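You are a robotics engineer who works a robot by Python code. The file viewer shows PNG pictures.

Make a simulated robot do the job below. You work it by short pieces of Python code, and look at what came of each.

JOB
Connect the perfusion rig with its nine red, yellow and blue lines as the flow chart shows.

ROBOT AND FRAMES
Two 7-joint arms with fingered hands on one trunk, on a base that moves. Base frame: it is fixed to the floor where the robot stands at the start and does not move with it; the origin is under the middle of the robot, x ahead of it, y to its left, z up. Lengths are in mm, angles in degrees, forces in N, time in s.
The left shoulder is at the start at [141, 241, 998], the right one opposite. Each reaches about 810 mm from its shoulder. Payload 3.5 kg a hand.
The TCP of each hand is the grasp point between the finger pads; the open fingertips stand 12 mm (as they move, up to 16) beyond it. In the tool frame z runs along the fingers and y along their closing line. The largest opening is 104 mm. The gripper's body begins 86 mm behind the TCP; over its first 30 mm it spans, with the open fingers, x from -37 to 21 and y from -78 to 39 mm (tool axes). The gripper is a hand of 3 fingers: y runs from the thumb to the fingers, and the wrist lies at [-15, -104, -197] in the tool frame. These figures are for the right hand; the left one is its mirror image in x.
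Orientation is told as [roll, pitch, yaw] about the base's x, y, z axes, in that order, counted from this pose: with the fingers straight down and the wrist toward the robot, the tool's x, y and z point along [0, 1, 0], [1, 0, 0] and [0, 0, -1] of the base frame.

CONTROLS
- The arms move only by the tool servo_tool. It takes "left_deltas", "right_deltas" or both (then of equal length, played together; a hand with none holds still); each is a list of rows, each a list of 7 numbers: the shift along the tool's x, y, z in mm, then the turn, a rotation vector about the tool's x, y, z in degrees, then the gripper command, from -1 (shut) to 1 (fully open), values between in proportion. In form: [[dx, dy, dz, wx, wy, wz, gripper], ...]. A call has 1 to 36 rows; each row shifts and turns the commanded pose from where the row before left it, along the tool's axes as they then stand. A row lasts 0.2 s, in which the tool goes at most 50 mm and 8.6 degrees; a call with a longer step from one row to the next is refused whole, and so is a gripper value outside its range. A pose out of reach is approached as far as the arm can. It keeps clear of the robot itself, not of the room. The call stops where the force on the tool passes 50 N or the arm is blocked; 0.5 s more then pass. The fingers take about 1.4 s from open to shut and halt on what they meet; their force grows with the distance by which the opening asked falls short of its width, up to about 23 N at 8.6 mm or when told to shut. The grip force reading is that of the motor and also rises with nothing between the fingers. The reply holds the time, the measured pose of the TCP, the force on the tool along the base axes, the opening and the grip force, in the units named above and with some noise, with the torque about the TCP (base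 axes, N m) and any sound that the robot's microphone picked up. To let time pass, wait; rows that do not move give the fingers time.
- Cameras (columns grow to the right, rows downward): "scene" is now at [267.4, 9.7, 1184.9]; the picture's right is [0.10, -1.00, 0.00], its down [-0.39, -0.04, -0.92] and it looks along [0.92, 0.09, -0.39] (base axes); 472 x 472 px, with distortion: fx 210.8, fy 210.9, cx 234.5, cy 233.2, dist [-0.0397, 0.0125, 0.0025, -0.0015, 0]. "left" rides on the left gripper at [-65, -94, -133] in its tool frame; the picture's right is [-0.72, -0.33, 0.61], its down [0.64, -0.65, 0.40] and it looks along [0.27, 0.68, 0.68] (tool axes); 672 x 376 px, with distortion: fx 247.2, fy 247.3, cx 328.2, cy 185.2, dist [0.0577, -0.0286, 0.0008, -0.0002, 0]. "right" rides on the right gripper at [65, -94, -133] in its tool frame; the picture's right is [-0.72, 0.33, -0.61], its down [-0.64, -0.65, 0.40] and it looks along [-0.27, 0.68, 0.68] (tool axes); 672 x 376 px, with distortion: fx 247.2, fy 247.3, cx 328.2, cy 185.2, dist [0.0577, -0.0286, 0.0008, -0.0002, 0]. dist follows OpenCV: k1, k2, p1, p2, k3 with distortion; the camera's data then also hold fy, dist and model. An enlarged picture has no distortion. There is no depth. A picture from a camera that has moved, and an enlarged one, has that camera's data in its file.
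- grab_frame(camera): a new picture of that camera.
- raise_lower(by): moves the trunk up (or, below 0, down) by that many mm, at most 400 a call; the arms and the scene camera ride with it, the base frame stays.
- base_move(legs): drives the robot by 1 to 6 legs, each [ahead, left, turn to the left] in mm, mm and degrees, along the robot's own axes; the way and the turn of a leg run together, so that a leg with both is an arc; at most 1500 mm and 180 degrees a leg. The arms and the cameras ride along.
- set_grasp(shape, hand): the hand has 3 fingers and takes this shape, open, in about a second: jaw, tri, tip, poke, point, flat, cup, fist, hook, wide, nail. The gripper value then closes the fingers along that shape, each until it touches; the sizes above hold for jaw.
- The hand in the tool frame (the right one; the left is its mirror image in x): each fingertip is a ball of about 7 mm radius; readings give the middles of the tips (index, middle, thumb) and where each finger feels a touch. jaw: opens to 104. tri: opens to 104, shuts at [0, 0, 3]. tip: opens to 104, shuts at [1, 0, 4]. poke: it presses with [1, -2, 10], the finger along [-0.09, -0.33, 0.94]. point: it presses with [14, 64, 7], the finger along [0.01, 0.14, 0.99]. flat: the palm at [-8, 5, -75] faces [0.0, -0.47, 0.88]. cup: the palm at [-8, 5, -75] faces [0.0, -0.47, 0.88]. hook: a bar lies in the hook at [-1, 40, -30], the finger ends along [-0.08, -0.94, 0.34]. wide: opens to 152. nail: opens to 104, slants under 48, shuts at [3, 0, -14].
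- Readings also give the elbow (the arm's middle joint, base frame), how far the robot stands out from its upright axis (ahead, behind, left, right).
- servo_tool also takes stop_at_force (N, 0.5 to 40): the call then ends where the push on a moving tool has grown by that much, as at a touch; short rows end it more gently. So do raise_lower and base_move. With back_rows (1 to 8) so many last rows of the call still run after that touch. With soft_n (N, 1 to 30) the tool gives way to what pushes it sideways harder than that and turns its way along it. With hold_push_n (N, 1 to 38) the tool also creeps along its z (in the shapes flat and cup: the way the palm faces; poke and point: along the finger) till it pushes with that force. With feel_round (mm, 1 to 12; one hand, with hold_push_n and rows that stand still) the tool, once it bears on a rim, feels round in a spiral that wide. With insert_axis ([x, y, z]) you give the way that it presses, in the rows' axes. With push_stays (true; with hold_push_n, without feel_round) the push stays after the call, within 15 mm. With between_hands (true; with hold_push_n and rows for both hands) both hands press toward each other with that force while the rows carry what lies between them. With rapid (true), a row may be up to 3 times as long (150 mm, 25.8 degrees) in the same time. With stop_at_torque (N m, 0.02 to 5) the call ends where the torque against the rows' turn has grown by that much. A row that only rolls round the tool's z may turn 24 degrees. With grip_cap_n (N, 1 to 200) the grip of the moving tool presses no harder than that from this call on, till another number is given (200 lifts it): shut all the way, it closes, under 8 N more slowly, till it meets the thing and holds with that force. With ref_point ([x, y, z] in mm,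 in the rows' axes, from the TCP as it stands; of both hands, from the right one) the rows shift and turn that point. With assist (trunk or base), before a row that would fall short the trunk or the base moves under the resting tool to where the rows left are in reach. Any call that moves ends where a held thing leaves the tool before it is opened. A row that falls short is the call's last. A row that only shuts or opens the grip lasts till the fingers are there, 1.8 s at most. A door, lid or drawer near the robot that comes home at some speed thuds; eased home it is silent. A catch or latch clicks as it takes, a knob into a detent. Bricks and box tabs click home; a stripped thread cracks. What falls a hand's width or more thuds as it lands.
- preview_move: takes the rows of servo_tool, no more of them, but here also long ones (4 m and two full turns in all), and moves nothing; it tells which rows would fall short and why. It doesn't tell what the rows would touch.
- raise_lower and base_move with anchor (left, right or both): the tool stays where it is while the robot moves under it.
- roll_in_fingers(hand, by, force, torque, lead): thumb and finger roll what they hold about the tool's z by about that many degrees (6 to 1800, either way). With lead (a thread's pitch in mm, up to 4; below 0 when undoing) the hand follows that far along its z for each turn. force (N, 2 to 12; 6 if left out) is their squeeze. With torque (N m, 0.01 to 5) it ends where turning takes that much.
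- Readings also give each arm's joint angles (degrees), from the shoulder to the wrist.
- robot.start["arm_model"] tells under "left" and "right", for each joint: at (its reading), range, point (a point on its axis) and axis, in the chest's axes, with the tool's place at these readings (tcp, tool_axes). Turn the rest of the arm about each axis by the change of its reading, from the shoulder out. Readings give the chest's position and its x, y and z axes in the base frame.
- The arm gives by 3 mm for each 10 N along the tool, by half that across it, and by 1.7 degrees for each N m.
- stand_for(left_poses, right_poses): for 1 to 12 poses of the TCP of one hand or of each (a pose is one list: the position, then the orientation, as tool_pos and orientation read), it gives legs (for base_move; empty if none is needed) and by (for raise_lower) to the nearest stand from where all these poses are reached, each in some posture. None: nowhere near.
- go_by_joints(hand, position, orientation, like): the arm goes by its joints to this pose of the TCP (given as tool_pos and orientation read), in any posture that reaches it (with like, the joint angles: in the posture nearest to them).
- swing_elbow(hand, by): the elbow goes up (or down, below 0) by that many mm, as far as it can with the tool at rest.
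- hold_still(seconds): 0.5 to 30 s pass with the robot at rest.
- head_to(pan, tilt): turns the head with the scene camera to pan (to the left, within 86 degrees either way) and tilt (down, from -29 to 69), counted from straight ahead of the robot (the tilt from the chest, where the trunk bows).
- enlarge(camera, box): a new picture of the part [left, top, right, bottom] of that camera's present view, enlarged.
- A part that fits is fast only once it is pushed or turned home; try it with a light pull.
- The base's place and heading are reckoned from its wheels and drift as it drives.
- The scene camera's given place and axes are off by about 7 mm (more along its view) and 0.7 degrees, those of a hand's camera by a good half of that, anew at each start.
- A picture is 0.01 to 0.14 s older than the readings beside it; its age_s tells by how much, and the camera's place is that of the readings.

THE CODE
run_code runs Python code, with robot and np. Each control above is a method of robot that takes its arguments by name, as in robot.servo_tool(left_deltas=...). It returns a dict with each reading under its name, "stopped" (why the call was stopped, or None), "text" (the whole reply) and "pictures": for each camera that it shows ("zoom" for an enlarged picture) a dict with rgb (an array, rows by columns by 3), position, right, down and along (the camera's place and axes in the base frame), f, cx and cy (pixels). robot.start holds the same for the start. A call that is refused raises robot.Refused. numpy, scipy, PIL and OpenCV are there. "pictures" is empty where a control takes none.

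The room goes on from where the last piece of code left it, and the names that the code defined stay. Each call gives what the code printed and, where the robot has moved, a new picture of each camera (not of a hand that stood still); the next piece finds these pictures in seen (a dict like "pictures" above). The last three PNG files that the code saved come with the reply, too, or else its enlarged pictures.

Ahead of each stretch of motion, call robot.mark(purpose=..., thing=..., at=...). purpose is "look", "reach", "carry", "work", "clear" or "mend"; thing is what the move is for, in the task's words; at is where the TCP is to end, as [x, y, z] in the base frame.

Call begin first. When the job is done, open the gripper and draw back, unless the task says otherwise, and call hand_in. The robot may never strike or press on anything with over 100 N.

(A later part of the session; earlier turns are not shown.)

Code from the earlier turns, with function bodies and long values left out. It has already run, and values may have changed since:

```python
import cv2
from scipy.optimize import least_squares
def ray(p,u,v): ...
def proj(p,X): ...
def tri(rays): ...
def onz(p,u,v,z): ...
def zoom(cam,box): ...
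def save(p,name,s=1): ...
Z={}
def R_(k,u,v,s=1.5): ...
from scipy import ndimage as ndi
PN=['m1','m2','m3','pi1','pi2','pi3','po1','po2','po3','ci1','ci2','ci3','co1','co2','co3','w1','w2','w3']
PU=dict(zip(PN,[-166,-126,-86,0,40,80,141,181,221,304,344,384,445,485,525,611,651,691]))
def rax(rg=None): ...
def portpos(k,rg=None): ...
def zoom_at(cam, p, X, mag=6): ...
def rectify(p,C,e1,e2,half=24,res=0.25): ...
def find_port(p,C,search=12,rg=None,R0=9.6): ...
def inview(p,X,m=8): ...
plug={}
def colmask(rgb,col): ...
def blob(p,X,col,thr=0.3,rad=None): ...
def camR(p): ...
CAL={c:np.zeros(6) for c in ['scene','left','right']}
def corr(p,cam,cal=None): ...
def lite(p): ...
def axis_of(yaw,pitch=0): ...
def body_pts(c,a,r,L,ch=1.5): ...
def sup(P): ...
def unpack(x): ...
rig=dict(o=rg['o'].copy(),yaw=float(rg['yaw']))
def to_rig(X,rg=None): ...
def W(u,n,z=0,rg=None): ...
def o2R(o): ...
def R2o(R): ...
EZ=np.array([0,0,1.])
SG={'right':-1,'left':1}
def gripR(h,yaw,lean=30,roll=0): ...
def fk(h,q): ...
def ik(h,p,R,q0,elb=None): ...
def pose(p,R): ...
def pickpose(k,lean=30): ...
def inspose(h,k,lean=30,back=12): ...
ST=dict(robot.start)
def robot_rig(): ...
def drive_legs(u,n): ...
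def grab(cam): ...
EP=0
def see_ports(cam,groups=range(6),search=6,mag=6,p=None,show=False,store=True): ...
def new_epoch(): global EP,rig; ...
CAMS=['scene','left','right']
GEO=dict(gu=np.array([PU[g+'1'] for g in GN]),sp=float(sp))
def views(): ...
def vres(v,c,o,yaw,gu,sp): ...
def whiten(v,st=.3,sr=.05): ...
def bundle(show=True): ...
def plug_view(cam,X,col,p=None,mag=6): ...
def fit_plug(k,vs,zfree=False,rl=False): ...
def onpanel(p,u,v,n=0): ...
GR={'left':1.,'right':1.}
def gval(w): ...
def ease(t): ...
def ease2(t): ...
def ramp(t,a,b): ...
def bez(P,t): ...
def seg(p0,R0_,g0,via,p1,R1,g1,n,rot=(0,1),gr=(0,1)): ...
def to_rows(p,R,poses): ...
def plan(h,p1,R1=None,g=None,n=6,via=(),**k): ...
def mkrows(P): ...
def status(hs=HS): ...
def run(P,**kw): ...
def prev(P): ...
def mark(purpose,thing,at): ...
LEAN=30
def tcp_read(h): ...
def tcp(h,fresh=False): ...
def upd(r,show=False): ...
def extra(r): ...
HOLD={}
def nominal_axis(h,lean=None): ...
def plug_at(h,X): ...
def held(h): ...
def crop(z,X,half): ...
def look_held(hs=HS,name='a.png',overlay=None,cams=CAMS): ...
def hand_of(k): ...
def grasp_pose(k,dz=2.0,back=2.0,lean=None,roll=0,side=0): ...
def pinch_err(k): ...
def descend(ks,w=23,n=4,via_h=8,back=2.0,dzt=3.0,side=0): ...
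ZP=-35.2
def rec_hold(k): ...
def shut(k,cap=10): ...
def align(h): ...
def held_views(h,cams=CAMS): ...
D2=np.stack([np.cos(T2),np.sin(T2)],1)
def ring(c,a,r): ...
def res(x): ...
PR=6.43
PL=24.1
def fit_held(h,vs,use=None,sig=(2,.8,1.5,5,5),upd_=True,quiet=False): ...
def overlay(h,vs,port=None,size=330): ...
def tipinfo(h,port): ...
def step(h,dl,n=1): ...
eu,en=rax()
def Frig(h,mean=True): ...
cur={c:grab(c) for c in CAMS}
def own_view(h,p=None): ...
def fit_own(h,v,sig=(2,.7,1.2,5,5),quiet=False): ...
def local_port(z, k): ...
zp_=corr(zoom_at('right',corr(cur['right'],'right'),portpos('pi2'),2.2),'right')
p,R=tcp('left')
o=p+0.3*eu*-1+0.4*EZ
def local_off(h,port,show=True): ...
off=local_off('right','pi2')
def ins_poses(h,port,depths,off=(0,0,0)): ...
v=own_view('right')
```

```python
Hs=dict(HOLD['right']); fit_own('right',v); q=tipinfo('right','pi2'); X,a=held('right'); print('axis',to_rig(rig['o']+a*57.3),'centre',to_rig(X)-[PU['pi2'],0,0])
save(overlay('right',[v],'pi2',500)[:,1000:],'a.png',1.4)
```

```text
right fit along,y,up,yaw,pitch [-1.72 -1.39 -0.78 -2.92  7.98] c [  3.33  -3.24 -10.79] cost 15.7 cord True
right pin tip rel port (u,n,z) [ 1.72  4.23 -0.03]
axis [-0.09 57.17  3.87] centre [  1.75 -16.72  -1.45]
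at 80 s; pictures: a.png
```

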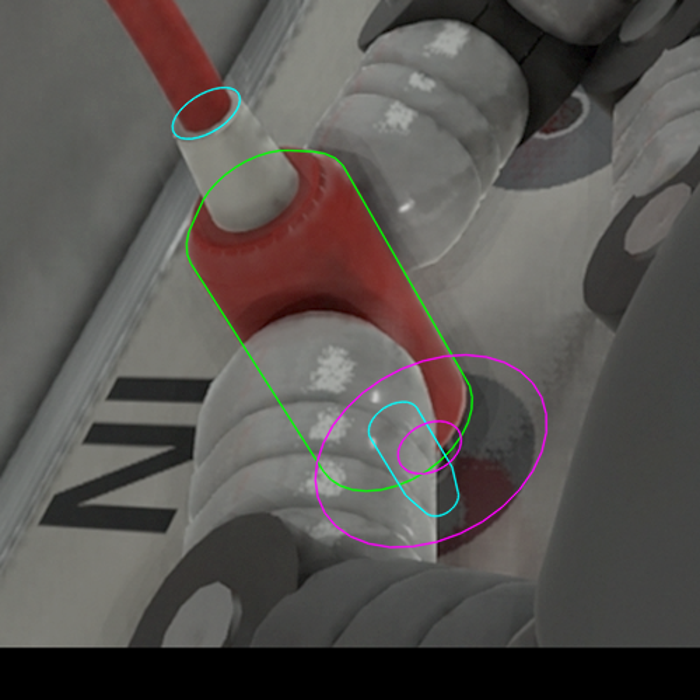

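```python
p,R=tcp('right'); o=p+1.0*EZ
r=run({'right':[(o+en*d,R,-1) for d in (1,2.5,4,5.5,7,8.5)]},stop_at_force=14); status(['right']); tipinfo('right','pi2')
v=own_view('right'); fit_own('right',v); tipinfo('right','pi2'); local_off('right','pi2')
save(overlay('right',[v],'pi2',500)[:,1000:],'a.png',1.4)
```

```text
> left_touch: [[-2.3, 5.1, -9.9], -, [-0.6, -6.3, -9.9]]
  > right_touch: [[0.2, 3.3, -8.7], -, [1.1, -8.2, -10.2]]
  > heard: snap
right rig [37.24 -4.06 -6.97] F [-0.11 -6.63 -2.2 ] w 5.2 gf 23.3 tips [[3.7, 8.9, -13.1], [-8.4, -2.1, -58.8], [2.9, -12.7, -14.7]] q [93, 5, -140, 59, 9, 15, 59]
right pin tip rel port (u,n,z) [0.83 9.41 2.63]
right fit along,y,up,yaw,pitch [ -5.1   -3.91   1.64 -11.35  14.73] c [  5.05  -5.81 -14.57] cost 72.1 cord True
right pin tip rel port (u,n,z) [6.5  5.89 7.59]
    pi2 (array([1.44, 0.32]), 24, 5.5)
    pi3 (array([1.17, 0.42]), 64, 25.0)
right pi2 offset u,n,z [ 0.84  0.68 -0.12]
at 81 s; pictures: scene, right, a.png
```

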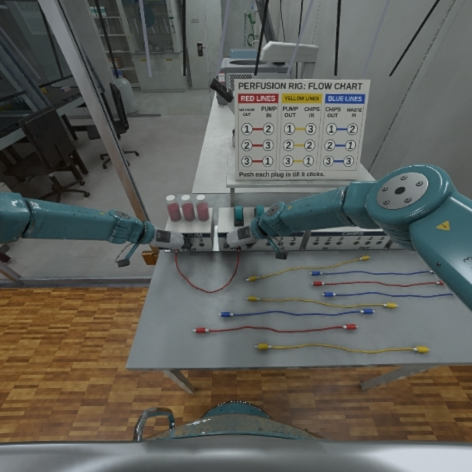

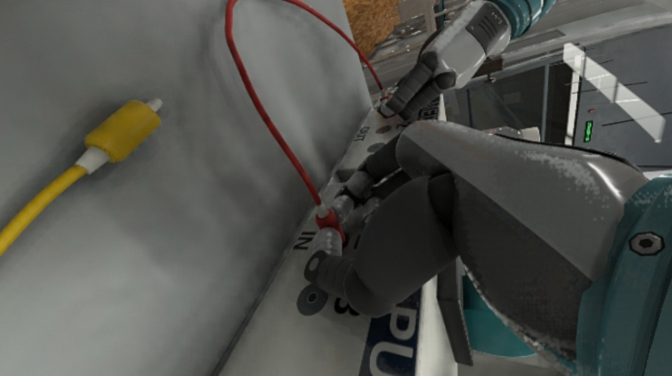

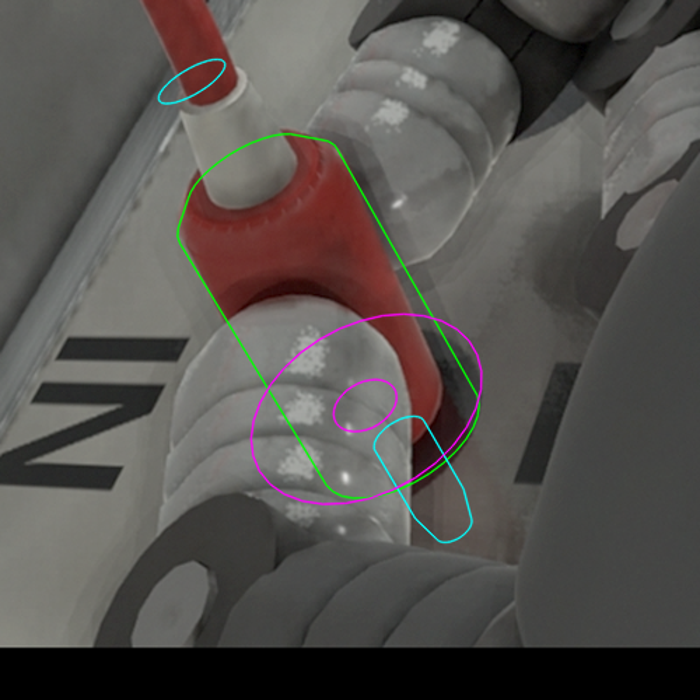

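```python
def pull(hs,target=3.,k=1.9):
    P={}
    for h in hs:
        p,R=tcp(h); F=Frig(h); eu,en=rax(); d=float(np.clip((target-F[1])/k,2,7.5)); lat=(F[0]*eu+F[2]*EZ)/4
        P[h]=[(p+lat*.5-en*d*.55,R,-1)]+[(p+lat-en*d,R,-1)]*3
    r=run(P)
    for h in hs: print(h,'pull',Frig(h),'tcp',to_rig(tcp(h)[0]))
pull(['right'])
cur={c:grab(c) for c in CAMS}
Z['f1']=corr(zoom_at('right',corr(cur['right'],'right'),tcp('left')[0]+EZ*30,3.5),'right'); save(Z['f1'],'a.png',1.5)
Z['f2']=corr(zoom('left',[230,140,390,320]),'left'); save(Z['f2'],'b.png',1.5)
Z['f3']=corr(zoom_at('scene',corr(cur['scene'],'scene'),W(-60,-30,0),3.5),'scene'); save(Z['f3'],'c.png',2)
```

```text
> left_mean force: [-0.09, 0.61, 0.89]
  > left_touch: [[0.1, 4.9, -10.1], -, [-0.1, -6.8, -10.4]]
  > right_mean force: [1.59, 2.28, -2.2]
  > right_touch: [[0.3, 4.0, -9.2], -, [1.2, -8.0, -10.2]]
right pull [-1.44  2.38 -2.2 ] tcp [39.35 -4.96 -7.3 ]
at 82 s; pictures: scene, a.png, b.png, c.png
```

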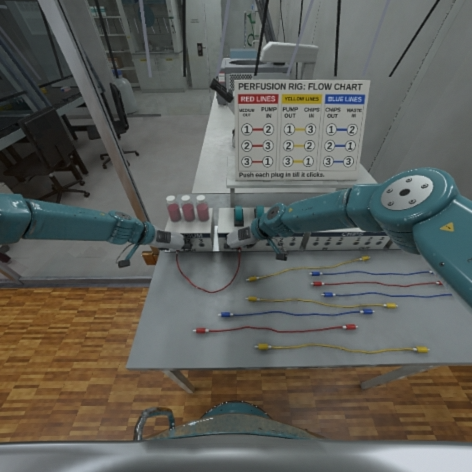

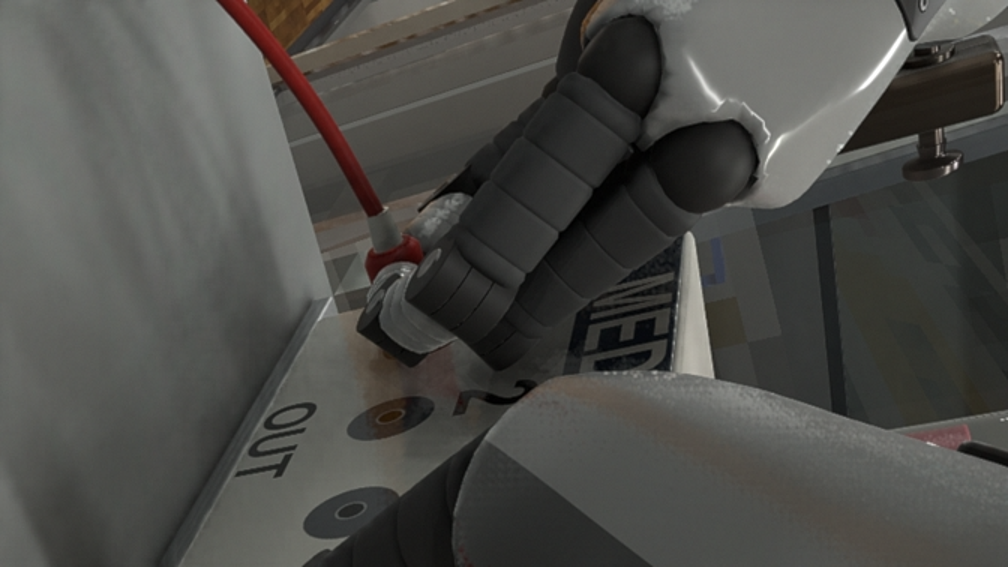

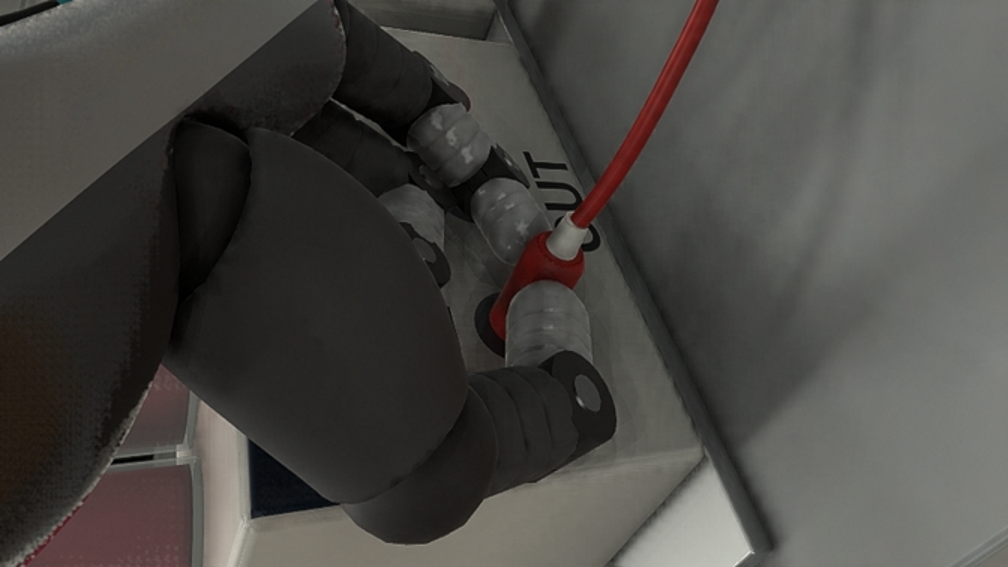

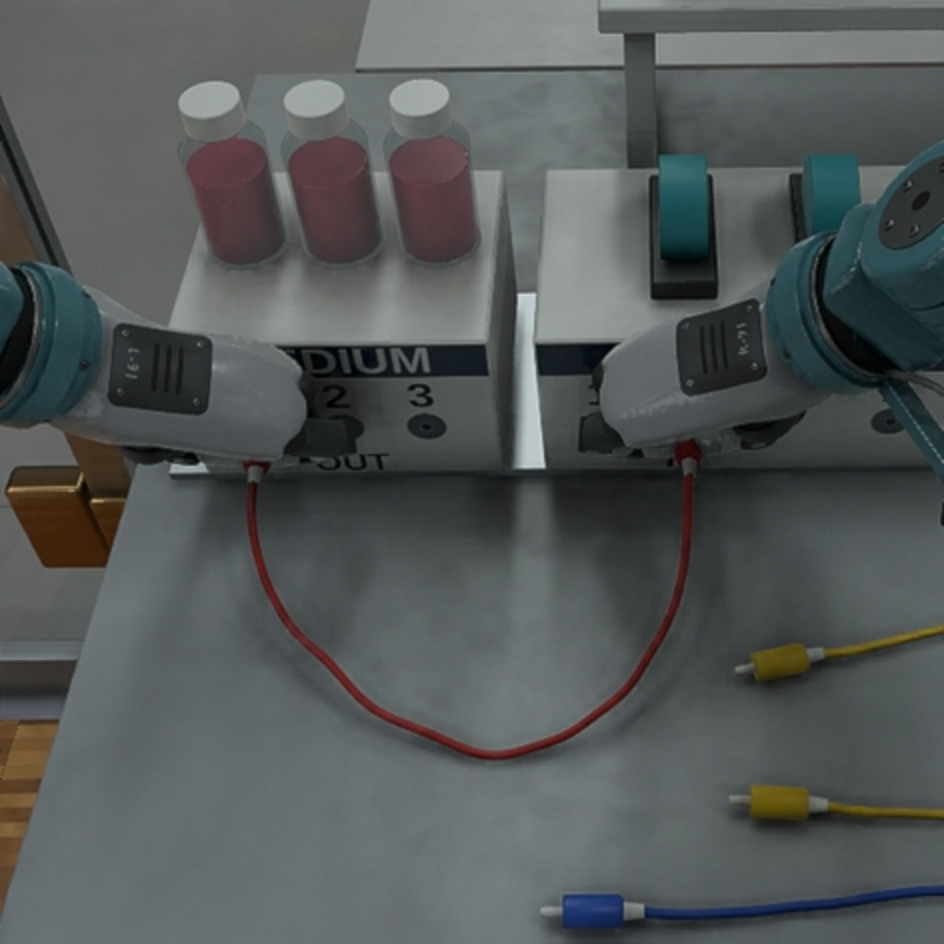

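```python
p,R=tcp('left'); ref=np.array([PU['m1'],-12,0])
for nm,a_,b_ in [('PIP cap',(430,262),(439,76)),('DIP cap',(378,286),(510,160))]:
    X,e=tri([R_('f1',*a_),R_('f2',*b_)]); print(nm,R.T@(X-p),'rel plug',to_rig(X)-ref,e)
def onx(k,u,v,x,s=1.5):
    o,d=R_(k,u,v,s); o=R.T@(o-p); d=R.T@d; T=o+d*(x-o[0])/d[0]; return T,to_rig(p+R@T)-ref
print('thumb IP cap',onx('f2',587,392,-11.5)); print('housing edges',onx('f2',616,420,-11),onx('f2',600,444,-11),onx('f2',575,352,-11))
print('thumb MCP outer',onx('f2',410,544,-2))
for u,v_ in [(500,757),(625,690),(680,580),(300,635)]: print('loop',to_rig(onz(Z['f3'],u/2,v_/2,rig['o'][2]-39.5)))
for k in ['B1l','R2l','B2l','B1r','R2r','B2r','Y1l','Y1r']: print(k,plug[k])
```

```text
PIP cap [-10.16  45.71 -33.79] rel plug [ 45.69 -19.95  16.53] [0.5, 0.5]
DIP cap [ -9.95  27.94 -15.73] rel plug [ 27.82 -11.71   0.58] [0.1, 0.1]
thumb IP cap (array([-11.5 , -36.24, -25.58]), array([-36.27, -18.88,   8.34]))
housing edges (array([-11.  , -39.86, -18.77]), array([-39.93, -15.34,   2.53])) (array([-11.  , -45.56, -27.05]), array([-45.59, -19.29,   9.84])) (array([-11.  , -27.39, -23.26]), array([-27.44, -17.19,   6.55]))
thumb MCP outer (array([ -2.  , -58.66, -62.51]), array([-58.66, -28.04,  45.37]))
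loop [ -42.34 -154.23  -39.5 ]
loop [  11.36 -122.29  -39.5 ]
loop [ 37.11 -63.75 -39.5 ]
loop [-138.44  -91.82  -39.5 ]
B1l {'r': array([284.12, -95.11, -35.2 ]), 'yaw': 90.79002366541542}
R2l {'r': array([ 279.33, -131.65,  -35.2 ]), 'yaw': 89.9545859532261}
B2l {'r': array([ 301.82, -168.42,  -35.2 ]), 'yaw': 89.30134990319576}
B1r {'r': array([679.96, -95.31, -35.2 ]), 'yaw': -87.87772096159254}
R2r {'r': array([ 674.97, -136.1 ,  -35.2 ]), 'yaw': -87.6629665699318}
B2r {'r': array([ 697.14, -176.34,  -35.2 ]), 'yaw': -88.73168506090265}
Y1l {'r': array([  81.33, -110.82,  -35.2 ]), 'yaw': 100.71425499792949}
Y1r {'r': array([470.23, -37.18, -35.2 ]), 'yaw': -78.87930383098431}
at 82 s; pictures: none, as the robot has not moved
```

```python
WOPEN=20
def release_to(T,n=16,w=WOPEN,up=30):
    # T: hand -> (position, orientation, via)
    P={}
    for h,(t,Rt,via) in T.items():
        p,R=tcp(h); g=gval(w); u_=R@np.array([0,0,-1.]); 
        P[h]=[(p,R,g)]
    r=run(P); P={}
    for h,(t,Rt,via) in T.items():
        p,R=tcp(h); u_=R@np.array([0,0,-1.])
        P[h]=plan(h,t,Rt,gval(w),n,via=[p+u_*up,p+u_*up*2.2]+list(via),rot=(.17,1))
    return P
BU=480
plug['R2l_']=dict(r=np.array([334,-132,ZP]),yaw=90.)
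tl,Rl=grasp_pose('R2l_',dz=75); tr,Rr_=grasp_pose('R2r',dz=75); tl-=eu*BU; tr-=eu*BU
mark('clear','first red line',tr)
P=release_to({'left':(tl,Rl,[]),'right':(tr,Rr_,[])},n=18)
status(); cur={c:grab(c) for c in CAMS}
Z['f1']=corr(zoom_at('right',corr(cur['right'],'right'),tcp('left')[0]+EZ*20,5),'right'); save(Z['f1'],'a.png',1.5)
Z['f2']=corr(zoom('left',[240,150,380,310]),'left'); save(Z['f2'],'b.png',1.5)
for a,b in list(zip(P['left'],P['right']))[:18:2]: print(to_rig(a[0]),to_rig(b[0]))
prev(P)
```

```text
> left_mean force: [-0.45, 0.05, -0.02]
  > right_mean force: [0.53, 0.59, -0.28]
left rig [-165.34   -7.88   -8.66] F [0.67 0.03 0.5 ] w 19.0 gf 0.1 tips [[-1.5, 17.2, -13.5], [8.8, -4.1, -49.1], [-1.7, -18.1, -15.1]] q [94, 31, -139, 71, 13, 17, 39]
right rig [38.73 -6.38 -6.5 ] F [-1.37 -0.37  0.5 ] w 21.0 gf 0.0 tips [[3.3, 17.8, -13.9], [-7.9, -4.0, -48.0], [2.7, -17.8, -15.2]] q [92, 6, -137, 60, 0, 14, 65]
[-165.31   -9.72   -5.18] [38.93 -9.16 -0.84]
[-165.18  -15.67    5.16] [ 42.36 -18.98  15.09]
[-164.69  -25.74   17.74] [ 56.71 -35.23  28.73]
[-163.48  -41.31   28.37] [ 79.7  -54.02  35.12]
[-161.56  -60.76   33.95] [106.22 -73.05  36.82]
[-159.32  -80.97   35.09] [133.37 -91.28  35.88]
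[-157.1   -99.76   33.63] [ 158.87 -107.75   33.6 ]
[-155.16 -115.6    31.11] [ 180.68 -121.5    30.93]
[-153.71 -127.19   28.69] [ 196.82 -131.52   28.62]
left_deltas 18 max step 10.3 7.7
right_deltas 18 max step 16.5 7.9
every row is in reach
left fingertips at the last pose, as now bent (base frame): [[665.0, 408.0, 930.0], [649.0, 392.0, 966.0], [634.0, 393.0, 932.0]]
right fingertips at the last pose, as now bent (base frame): [[797.0, 101.0, 929.0], [774.0, 98.0, 964.0], [764.0, 85.0, 930.0]]
at 84 s; pictures: scene, right, left, a.png, b.png
```

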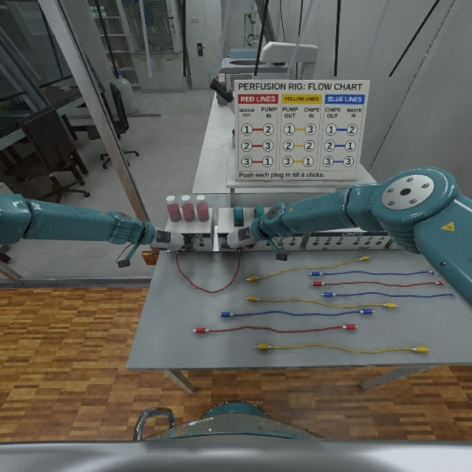

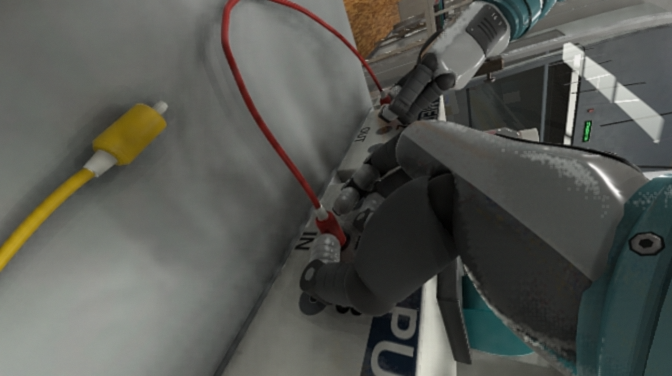

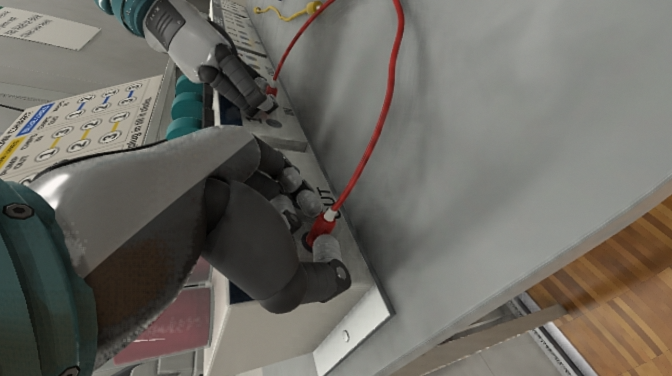

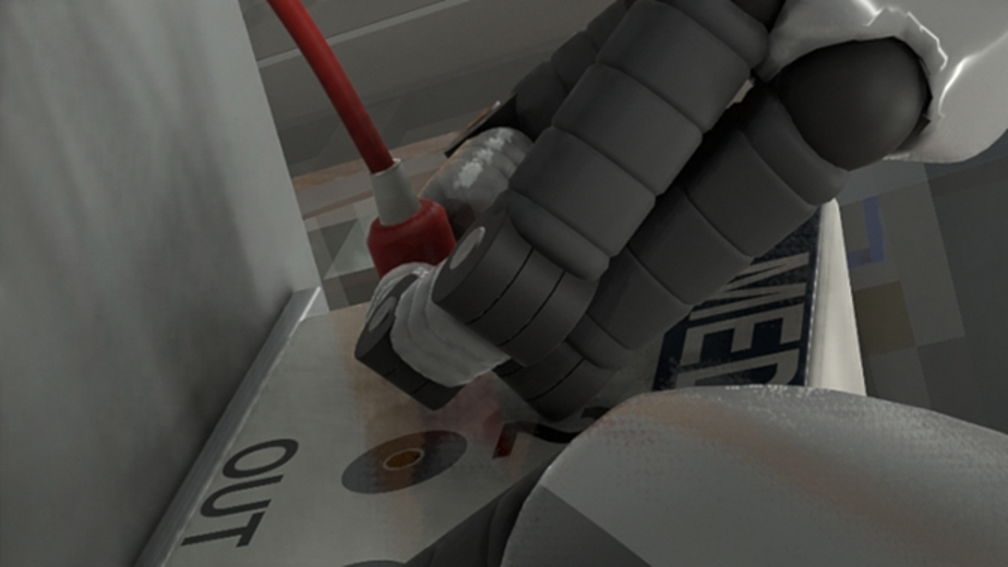

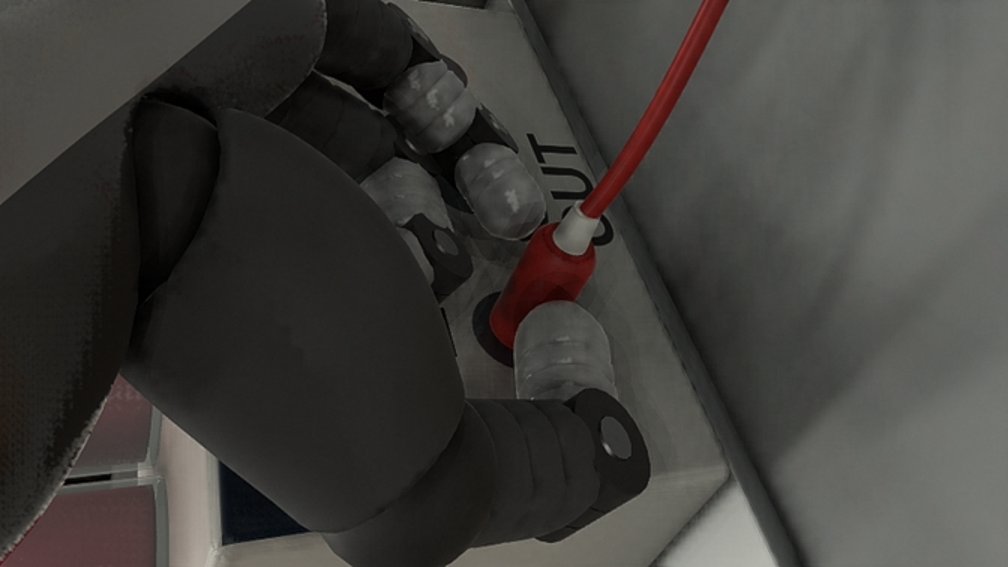

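```python
p,R=tcp('left')
for nm,a_,b_ in [('PIP cap',(467,248),(424,40)),('DIP cap',(380,315),(496,128))]:
    X,e=tri([R_('f1',*a_),R_('f2',*b_)]); print(nm,R.T@(X-p),e)
r=run(P); status()
def drive(u,n=-605):
    x,y,h=ST['robot x, y, heading']; r=upd(robot.base_move(legs=drive_legs(u,n))); extra(r); new_epoch(); print('robot at',np.array(robot_rig()))
def relocate(cams=('scene',),search=14,groups=range(6)):
    global cur
    cur={c:grab(c) for c in CAMS}; n=0
    for cam in cams:
        o=see_ports(cam,search=search,p=cur[cam],groups=groups); n+=len(o); print(cam,{k:np.round(v,1).tolist() for k,v in o.items()})
    V=[v for v in views().values() if v['ep']==EP]
    for v in V: whiten(v,.7,.08)
    f=least_squares(lambda x:np.concatenate([v['W']@vres(v,CAL[v['cam']],np.array([x[0],x[1],rig['o'][2]]),x[2],GEO['gu'],GEO['sp']) for v in V]),[*rig['o'][:2],rig['yaw']],loss='soft_l1',f_scale=2)
    rig['o']=np.array([f.x[0],f.x[1],rig['o'][2]]); rig['yaw']=float(f.x[2]); print('rig',rig,'chi2',round(np.mean(f.fun**2),2),'robot',np.array(robot_rig()))
    globals()['eu'],globals()['en']=rax()
mark('reach','plugs of the second red line',grasp_pose('R2r')[0])
drive(robot_rig()[0]+BU,-605)
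relocate(); status()
```

```text
PIP cap [ -9.71  48.16 -35.22] [0.9, 0.9]
DIP cap [ -7.59  35.67 -14.81] [0.2, 0.2]
left rig [-153.88 -130.43   27.72] F [-0.45 -1.   -0.1 ] w 19.1 gf 0.1 tips [[-1.5, 17.2, -13.5], [9.5, -4.0, -48.8], [-1.7, -18.1, -15.1]] q [84, 25, -113, 108, 33, -96, 85]
right rig [ 200.45 -132.93   26.07] F [-0.08 -0.18  0.  ] w 21.0 gf 0.1 tips [[3.3, 17.8, -13.9], [-7.9, -4.0, -48.0], [2.7, -17.8, -15.2]] q [89, 23, -121, 109, 36, -91, 89]
robot at [ 502.65 -603.66   -0.12]
scene {'po3': [6.3, -2.2], 'ci1': [5.6, -1.8], 'ci2': [5.4, -1.5], 'ci3': [5.1, -1.3], 'co1': [5.2, -0.7], 'co2': [5.2, -0.4], 'co3': [5.2, -0.2], 'w1': [5.1, 0.1], 'w2': [5.2, 0.4], 'w3': [5.3, 0.6]}
rig {'o': array([831.85, 320.27, 891.63]), 'yaw': 23.70692582976609} chi2 0.24 robot [ 500.94 -603.91    0.19]
left rig [ 327.02 -147.22   27.78] F [ 0.21 -0.53 -0.5 ] w 19.1 gf 0.0 tips [[-1.5, 17.2, -13.5], [9.5, -4.0, -48.8], [-1.7, -18.1, -15.1]] q [84, 25, -113, 108, 33, -96, 85]
right rig [ 678.34 -145.96   24.26] F [-0.03 -0.31 -0.7 ] w 21.0 gf 0.0 tips [[3.3, 17.8, -13.9], [-7.9, -4.0, -48.0], [2.7, -17.8, -15.2]] q [89, 23, -121, 109, 36, -91, 89]
at 91 s; pictures: scene, right, left, 432_zoom.png, 433_zoom.png, 434_zoom.png
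```

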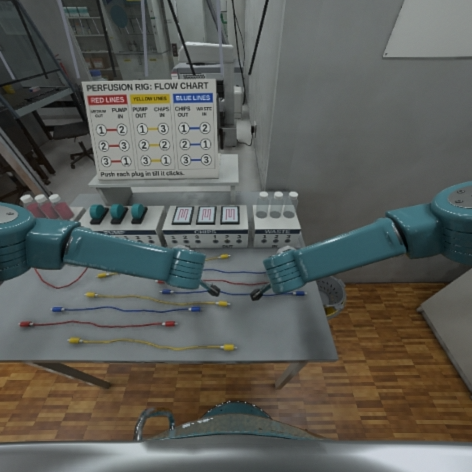

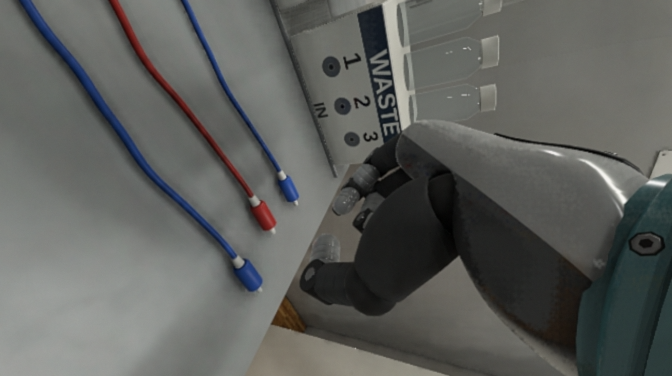

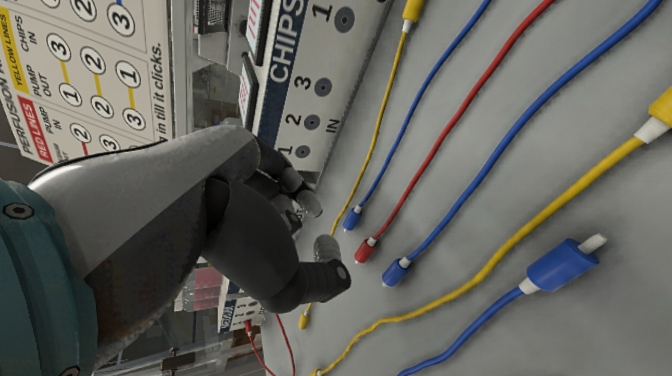

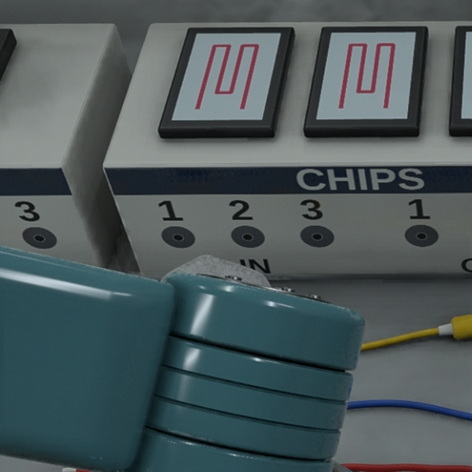

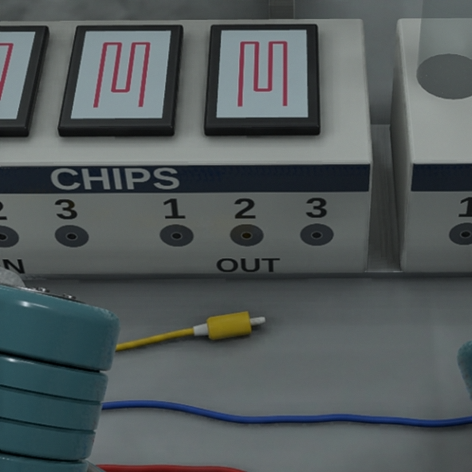

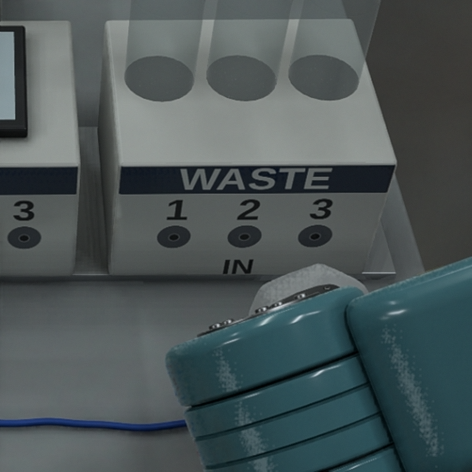

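```python
def meas(k,cam=None,p=None,show=True):
    cam=cam or hand_of(k); v=plug_view(cam,W(*plug[k]['r']),k[0],p)
    if v is None: print(k,'not seen'); return None
    x,e=fit_plug(k,[v])
    if show: print(k,cam,x[:3],'was',plug[k]['r'][:2],round(plug[k]['yaw'],1),'err',round(e,2))
    if e<.3: plug[k]=dict(r=np.array([x[0],x[1],ZP]),yaw=float(x[2]))
    return v
for k in ['R2r','B1r','B2r','R2l','B1l','B2l','Y1r']: meas(k,'left' if k=='Y1r' else None)
PINS={'right':np.array([2.8,-.3,-14.4]),'left':np.array([-2.2,-.5,-14.4])}
t,R=grasp_pose('R2r',dz=22,back=3.5,side=-5.5)
r=run({'right':plan('right',t,R,None,5,via=[t+EZ*20])}); print(pinch_err('R2r'))
for k in ['R2r','B1r']: meas(k)
print(pinch_err('R2r'))
save(zoom('right',[235,150,395,310]),'a.png',1.5)
```

```text
R2r right [ 671.95 -136.67  -90.01] was [ 674.97 -136.1 ] -87.7 err 0.19
B1r right [676.71 -96.65 -89.04] was [679.96 -95.31] -87.9 err 0.16
B2r right [ 694.07 -176.32  -90.05] was [ 697.14 -176.34] -88.7 err 0.23
R2l left [ 279.98 -133.73   87.94] was [ 279.33 -131.65] 90.0 err 0.09
B1l left [284.62 -97.26  88.26] was [284.12 -95.11] 90.8 err 0.1
B2l left [ 302.28 -170.15   88.19] was [ 301.82 -168.42] 89.3 err 0.19
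Y1r not seen
[-2.95 -5.02 24.08]
R2r right [ 674.39 -135.67  -89.63] was [ 671.95 -136.67] -90.0 err 0.11
B1r right [679.16 -94.96 -88.82] was [676.71 -96.65] -89.0 err 0.15
[-5.43 -6.01 24.08]
at 93 s; pictures: scene, right, a.png
```

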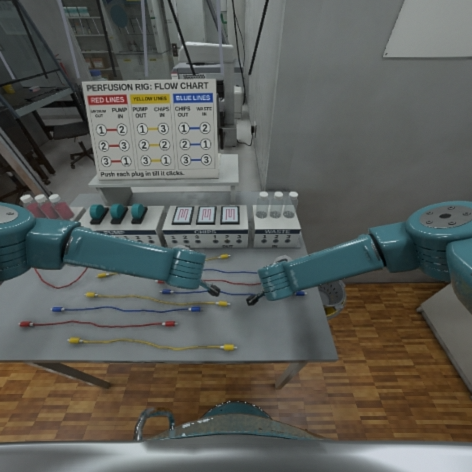

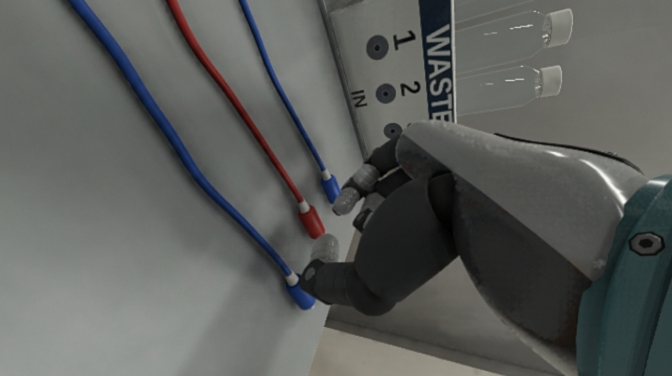

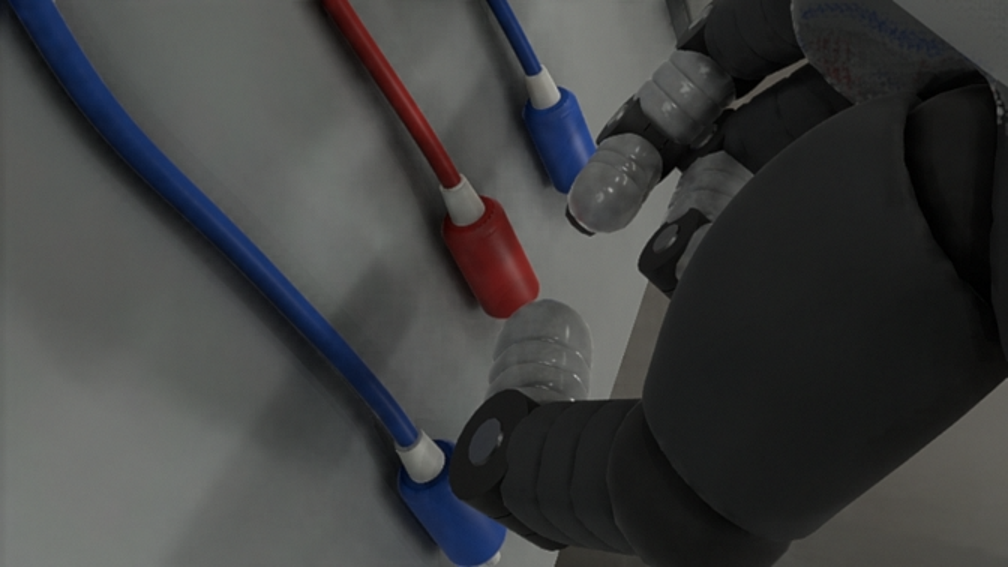

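```python
r=run(descend(['R2r'],w=20,n=4,via_h=6,back=17,dzt=2.2,side=-6.2),stop_at_force=3.0); status(['right']); print(pinch_err('R2r'))
meas('R2r'); print(pinch_err('R2r'))
save(zoom('right',[235,150,395,310]),'a.png',1.5)
```

```text
STOPPED: stopped in row 7 (right hand): the force on the tool changed by as much as was asked; the commanded pose now lies on the row's line, as far along as the tool got
  > right_touch: [-, -, [8.5, -12.5, -8.4]]
right rig [ 668.34 -141.64  -43.67] F [0.22 0.01 0.2 ] w 19.9 gf 0.1 tips [[2.8, 16.7, -13.6], [-7.9, -4.0, -48.0], [2.7, -17.8, -15.2]] q [80, 16, -123, 95, 32, -87, 92]
[-15.75  -6.26   2.57]
R2r right [ 675.07 -136.73  -88.72] was [ 674.39 -135.67] -89.6 err 0.13
[-16.5   -5.2    2.57]
at 95 s; pictures: scene, right, a.png
```

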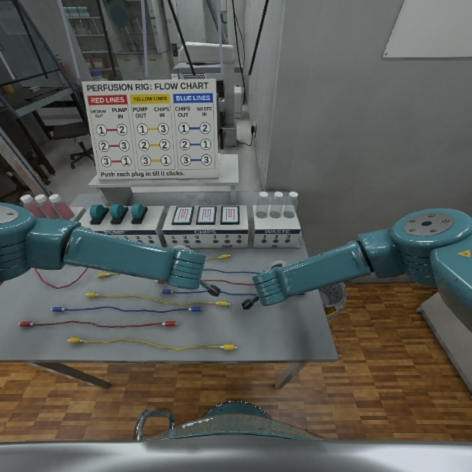

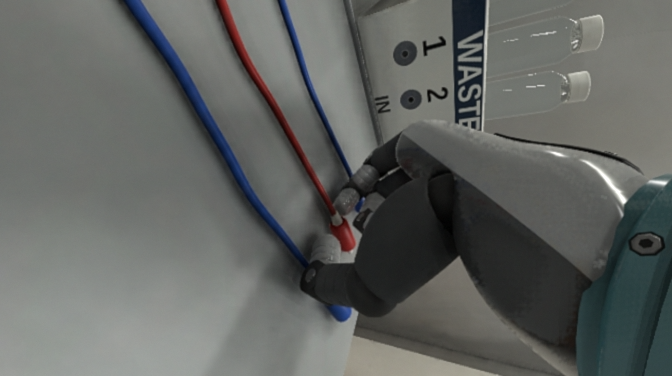

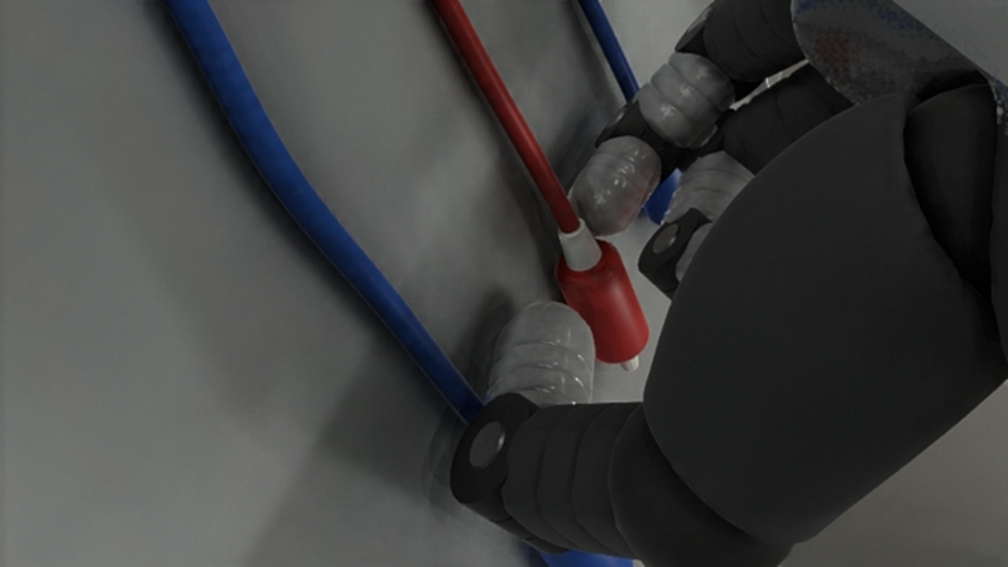

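```python
p,R=tcp('right'); g=GR['right']
poses=[(grasp_pose('R2r',dz=3.1,back=b,side=s)[0],R,g) for b,s in [(15,-3.2),(10,-2),(5.5,-1.8),(3.3,-1.8)]]
r=run({'right':poses},stop_at_force=6); print(pinch_err('R2r')); status(['right'])
save(zoom('right',[235,150,395,310]),'a.png',1.5)
if not r['stopped']:
    shut('R2r',cap=10); status(['right']); print(pinch_err('R2r'))
    save(zoom('right',[235,150,395,310]),'b.png',1.5)
```

```text
[-3.6  -2.7   1.18]
right rig [ 681.17 -139.1   -45.08] F [-0.83 -0.4   0.6 ] w 20.0 gf 0.1 tips [[2.8, 16.7, -13.6], [-7.9, -4.0, -48.0], [2.7, -17.8, -15.2]] q [80, 18, -123, 96, 31, -86, 91]
  > left_mean force: [0.28, 0.15, -0.04]
  > right_mean force: [0.41, 0.16, 2.89]
  > right_touch: [[3.1, 5.7, -11.1], -, [3.3, -7.1, -12.0]]
right plug in tool [ -0.24   2.33 -11.81]
right rig [ 680.77 -139.02  -45.55] F [ 0.85 -0.05  3.  ] w 9.8 gf 9.7 tips [[3.1, 10.3, -14.4], [-7.3, -4.2, -48.5], [3.2, -12.3, -16.4]] q [80, 18, -123, 96, 31, -86, 91]
[-3.98 -2.63  0.71]
at 99 s; pictures: scene, right, a.png, b.png
```

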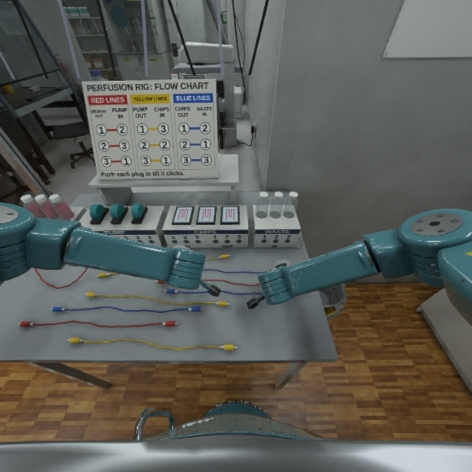

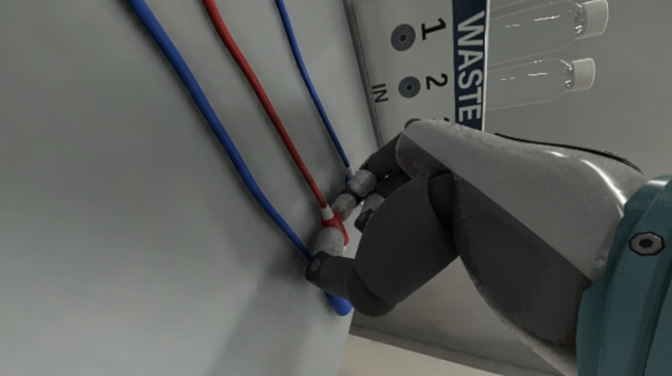

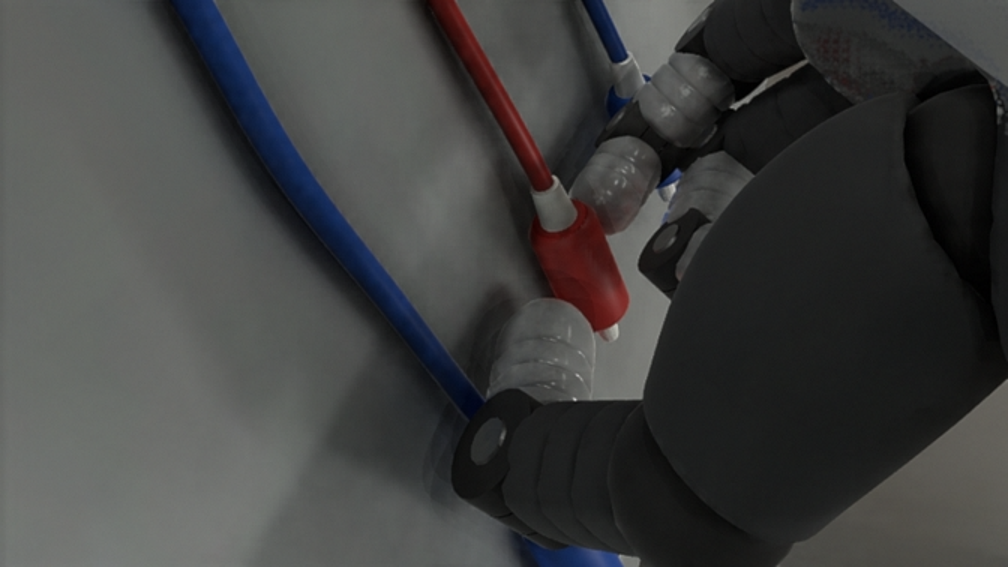

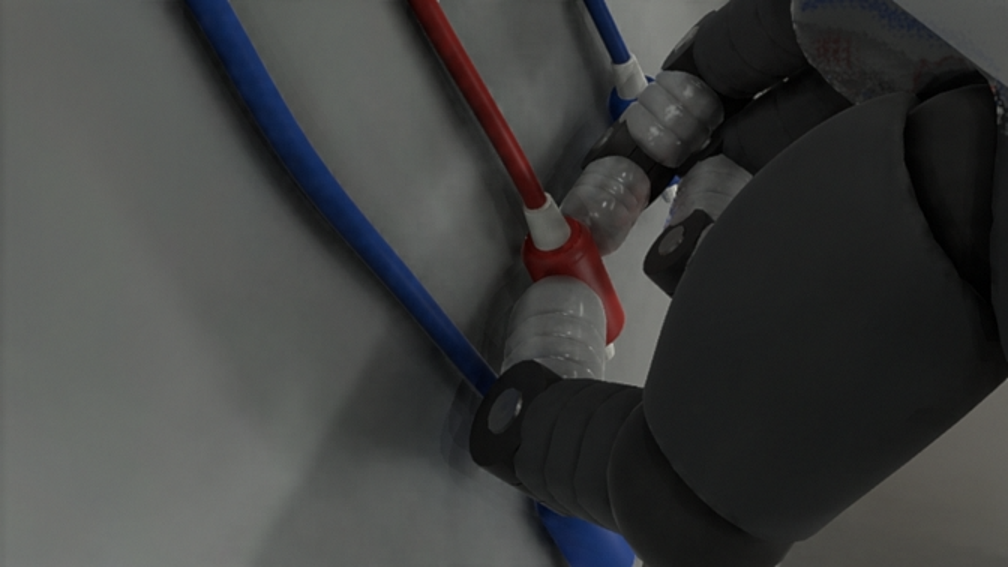

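```python
def rec_hold(k):
    h=hand_of(k); e=pinch_err(k); a=nominal_axis(h); up=np.array([SG[h]*np.sin(np.radians(LEAN)),0,-np.cos(np.radians(LEAN))])
    c=PINS[h]-e[0]*a-3.3*up; c[1]=-1.
    HOLD[h]=dict(c=c,a=a,col=k[0],k=k); print(h,'held at',c,'pinch err',e)
rec_hold('R2r')
p,R=tcp('right'); t=p+eu*56+EZ*24-en*2
plug['R2l']=dict(r=np.array([335,-134,ZP]),yaw=89.)
tl,Rl=grasp_pose('R2l',dz=26,back=3,side=-2.5)
mark('carry','second red line, drawn clear of the blue plugs',t)
r=run({'right':plan('right',t,R,-1,7,via=[p+EZ*26]),'left':plan('left',tl,Rl,None,7)},grip_cap_n=200); status()
meas('R2l'); print(pinch_err('R2l'))
save(zoom('left',[250,140,430,310]),'a.png',1.5)
```

```text
right held at [ 1.   -1.   -9.55] pinch err [-3.98 -2.63  0.71]
  > right_touch: [[3.1, 5.2, -11.2], -, [2.1, -6.9, -12.3]]
left rig [ 328.54 -134.19  -21.06] F [-0.15  0.4   0.2 ] w 19.1 gf 0.0 tips [[-1.5, 17.2, -13.5], [9.5, -4.0, -48.8], [-1.7, -18.1, -15.1]] q [78, 23, -115, 99, 28, -89, 84]
right rig [ 737.51 -140.29  -20.69] F [-0.14  0.17 -0.6 ] w 6.1 gf 10.1 tips [[2.2, 8.2, -12.8], [-7.7, -2.2, -58.5], [3.2, -12.2, -15.0]] q [85, 29, -125, 105, 29, -84, 90]
R2l left [ 337.5  -134.99   85.5 ] was [ 335. -134.] 89.0 err 0.2
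[-0.13  0.15 25.49]
at 101 s; pictures: scene, right, left, a.png
```

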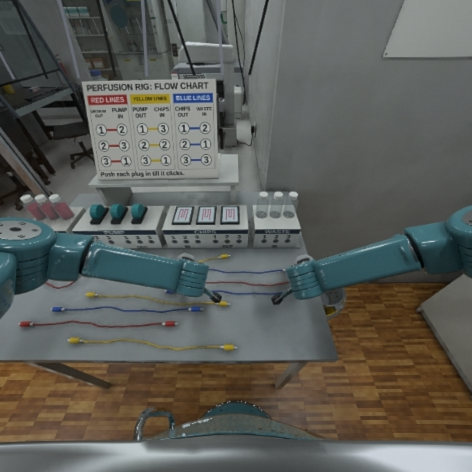

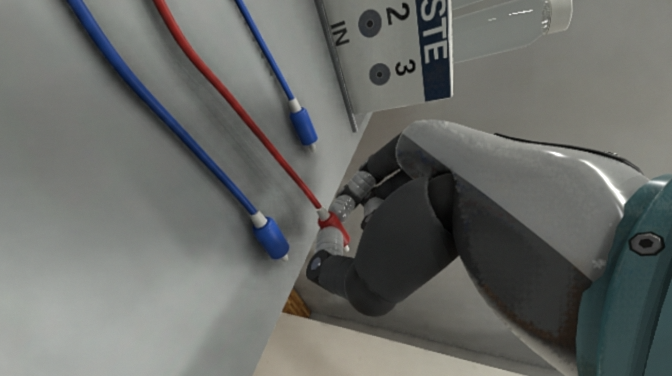

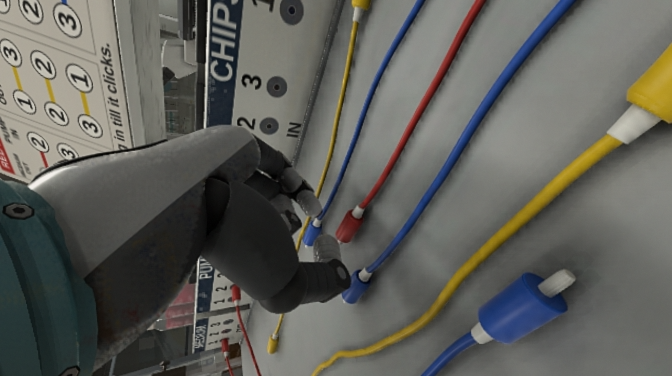

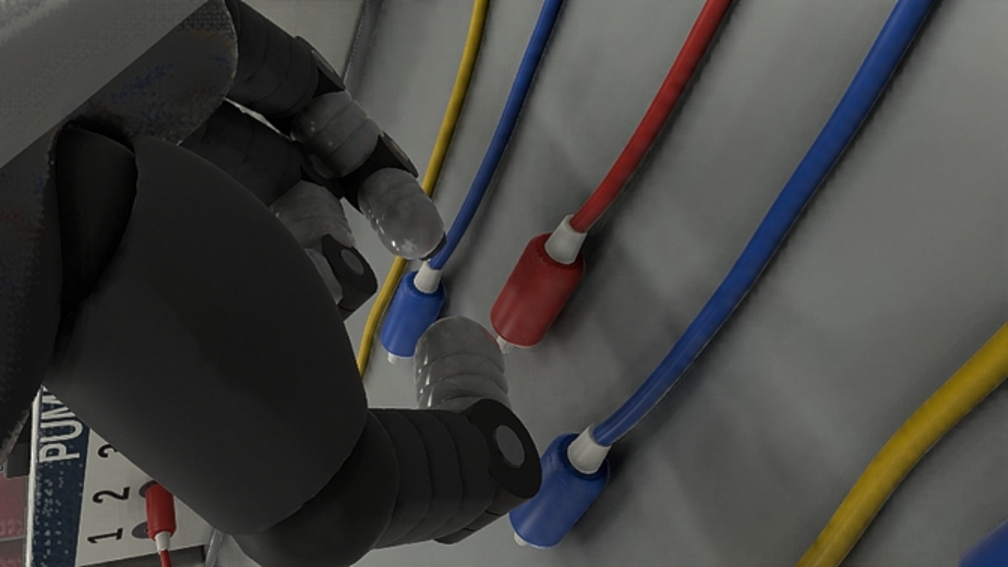

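```python
def pick(k,side=-1.5,back=3,n=4,via_h=6,pic='a.png'):
    h=hand_of(k); mark('reach',NAME[k[:2]]+(' left plug' if h=='left' else ' right plug'),grasp_pose(k)[0])
    r=run(descend([k],w=WOPEN,n=n,via_h=via_h,back=back,dzt=2.0,side=side),stop_at_force=3.0); e=pinch_err(k); print('pinch',e)
    ok=e[2]<4.6 and abs(e[1])<5 and -7<e[0]<0
    if ok: shut(k); status([h])
    else: print('NOT SHUT'); status([h])
    save(zoom(h,[255,165,400,310]),pic,1.2); return ok
NAME={'R1':'first red line','R2':'second red line','R3':'third red line','Y1':'first yellow line','Y2':'second yellow line','Y3':'third yellow line','B1':'first blue line','B2':'second blue line','B3':'third blue line'}
pick('R2l',side=-2.5)
```

```text
STOPPED: stopped in row 7 (left hand): the force on the tool changed by as much as was asked; the commanded pose now lies on the row's line, as far along as the tool got
  > right_touch: [[3.6, 5.5, -10.6], -, [1.8, -6.5, -12.4]]
pinch [-2.93 -2.83  2.77]
  > left_mean force: [0.46, 0.37, 1.99]
  > left_touch: [[-2.9, 6.3, -11.7], -, [-1.9, -6.9, -12.9]]
  > right_mean force: [0.15, 0.02, 0.09]
  > right_touch: [[2.3, 5.3, -10.3], -, [2.4, -6.7, -13.3]]
left held at [-0.42 -1.   -9.56] pinch err [-3.96 -3.88  1.61]
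left rig [ 332.11 -137.99  -44.97] F [-0.3   0.57  2.5 ] w 9.0 gf 7.2 tips [[-4.3, 9.5, -14.2], [8.9, -4.3, -51.6], [-3.3, -12.9, -16.4]] q [76, 22, -118, 97, 25, -85, 84]
at 104 s; pictures: scene, left, a.png
```

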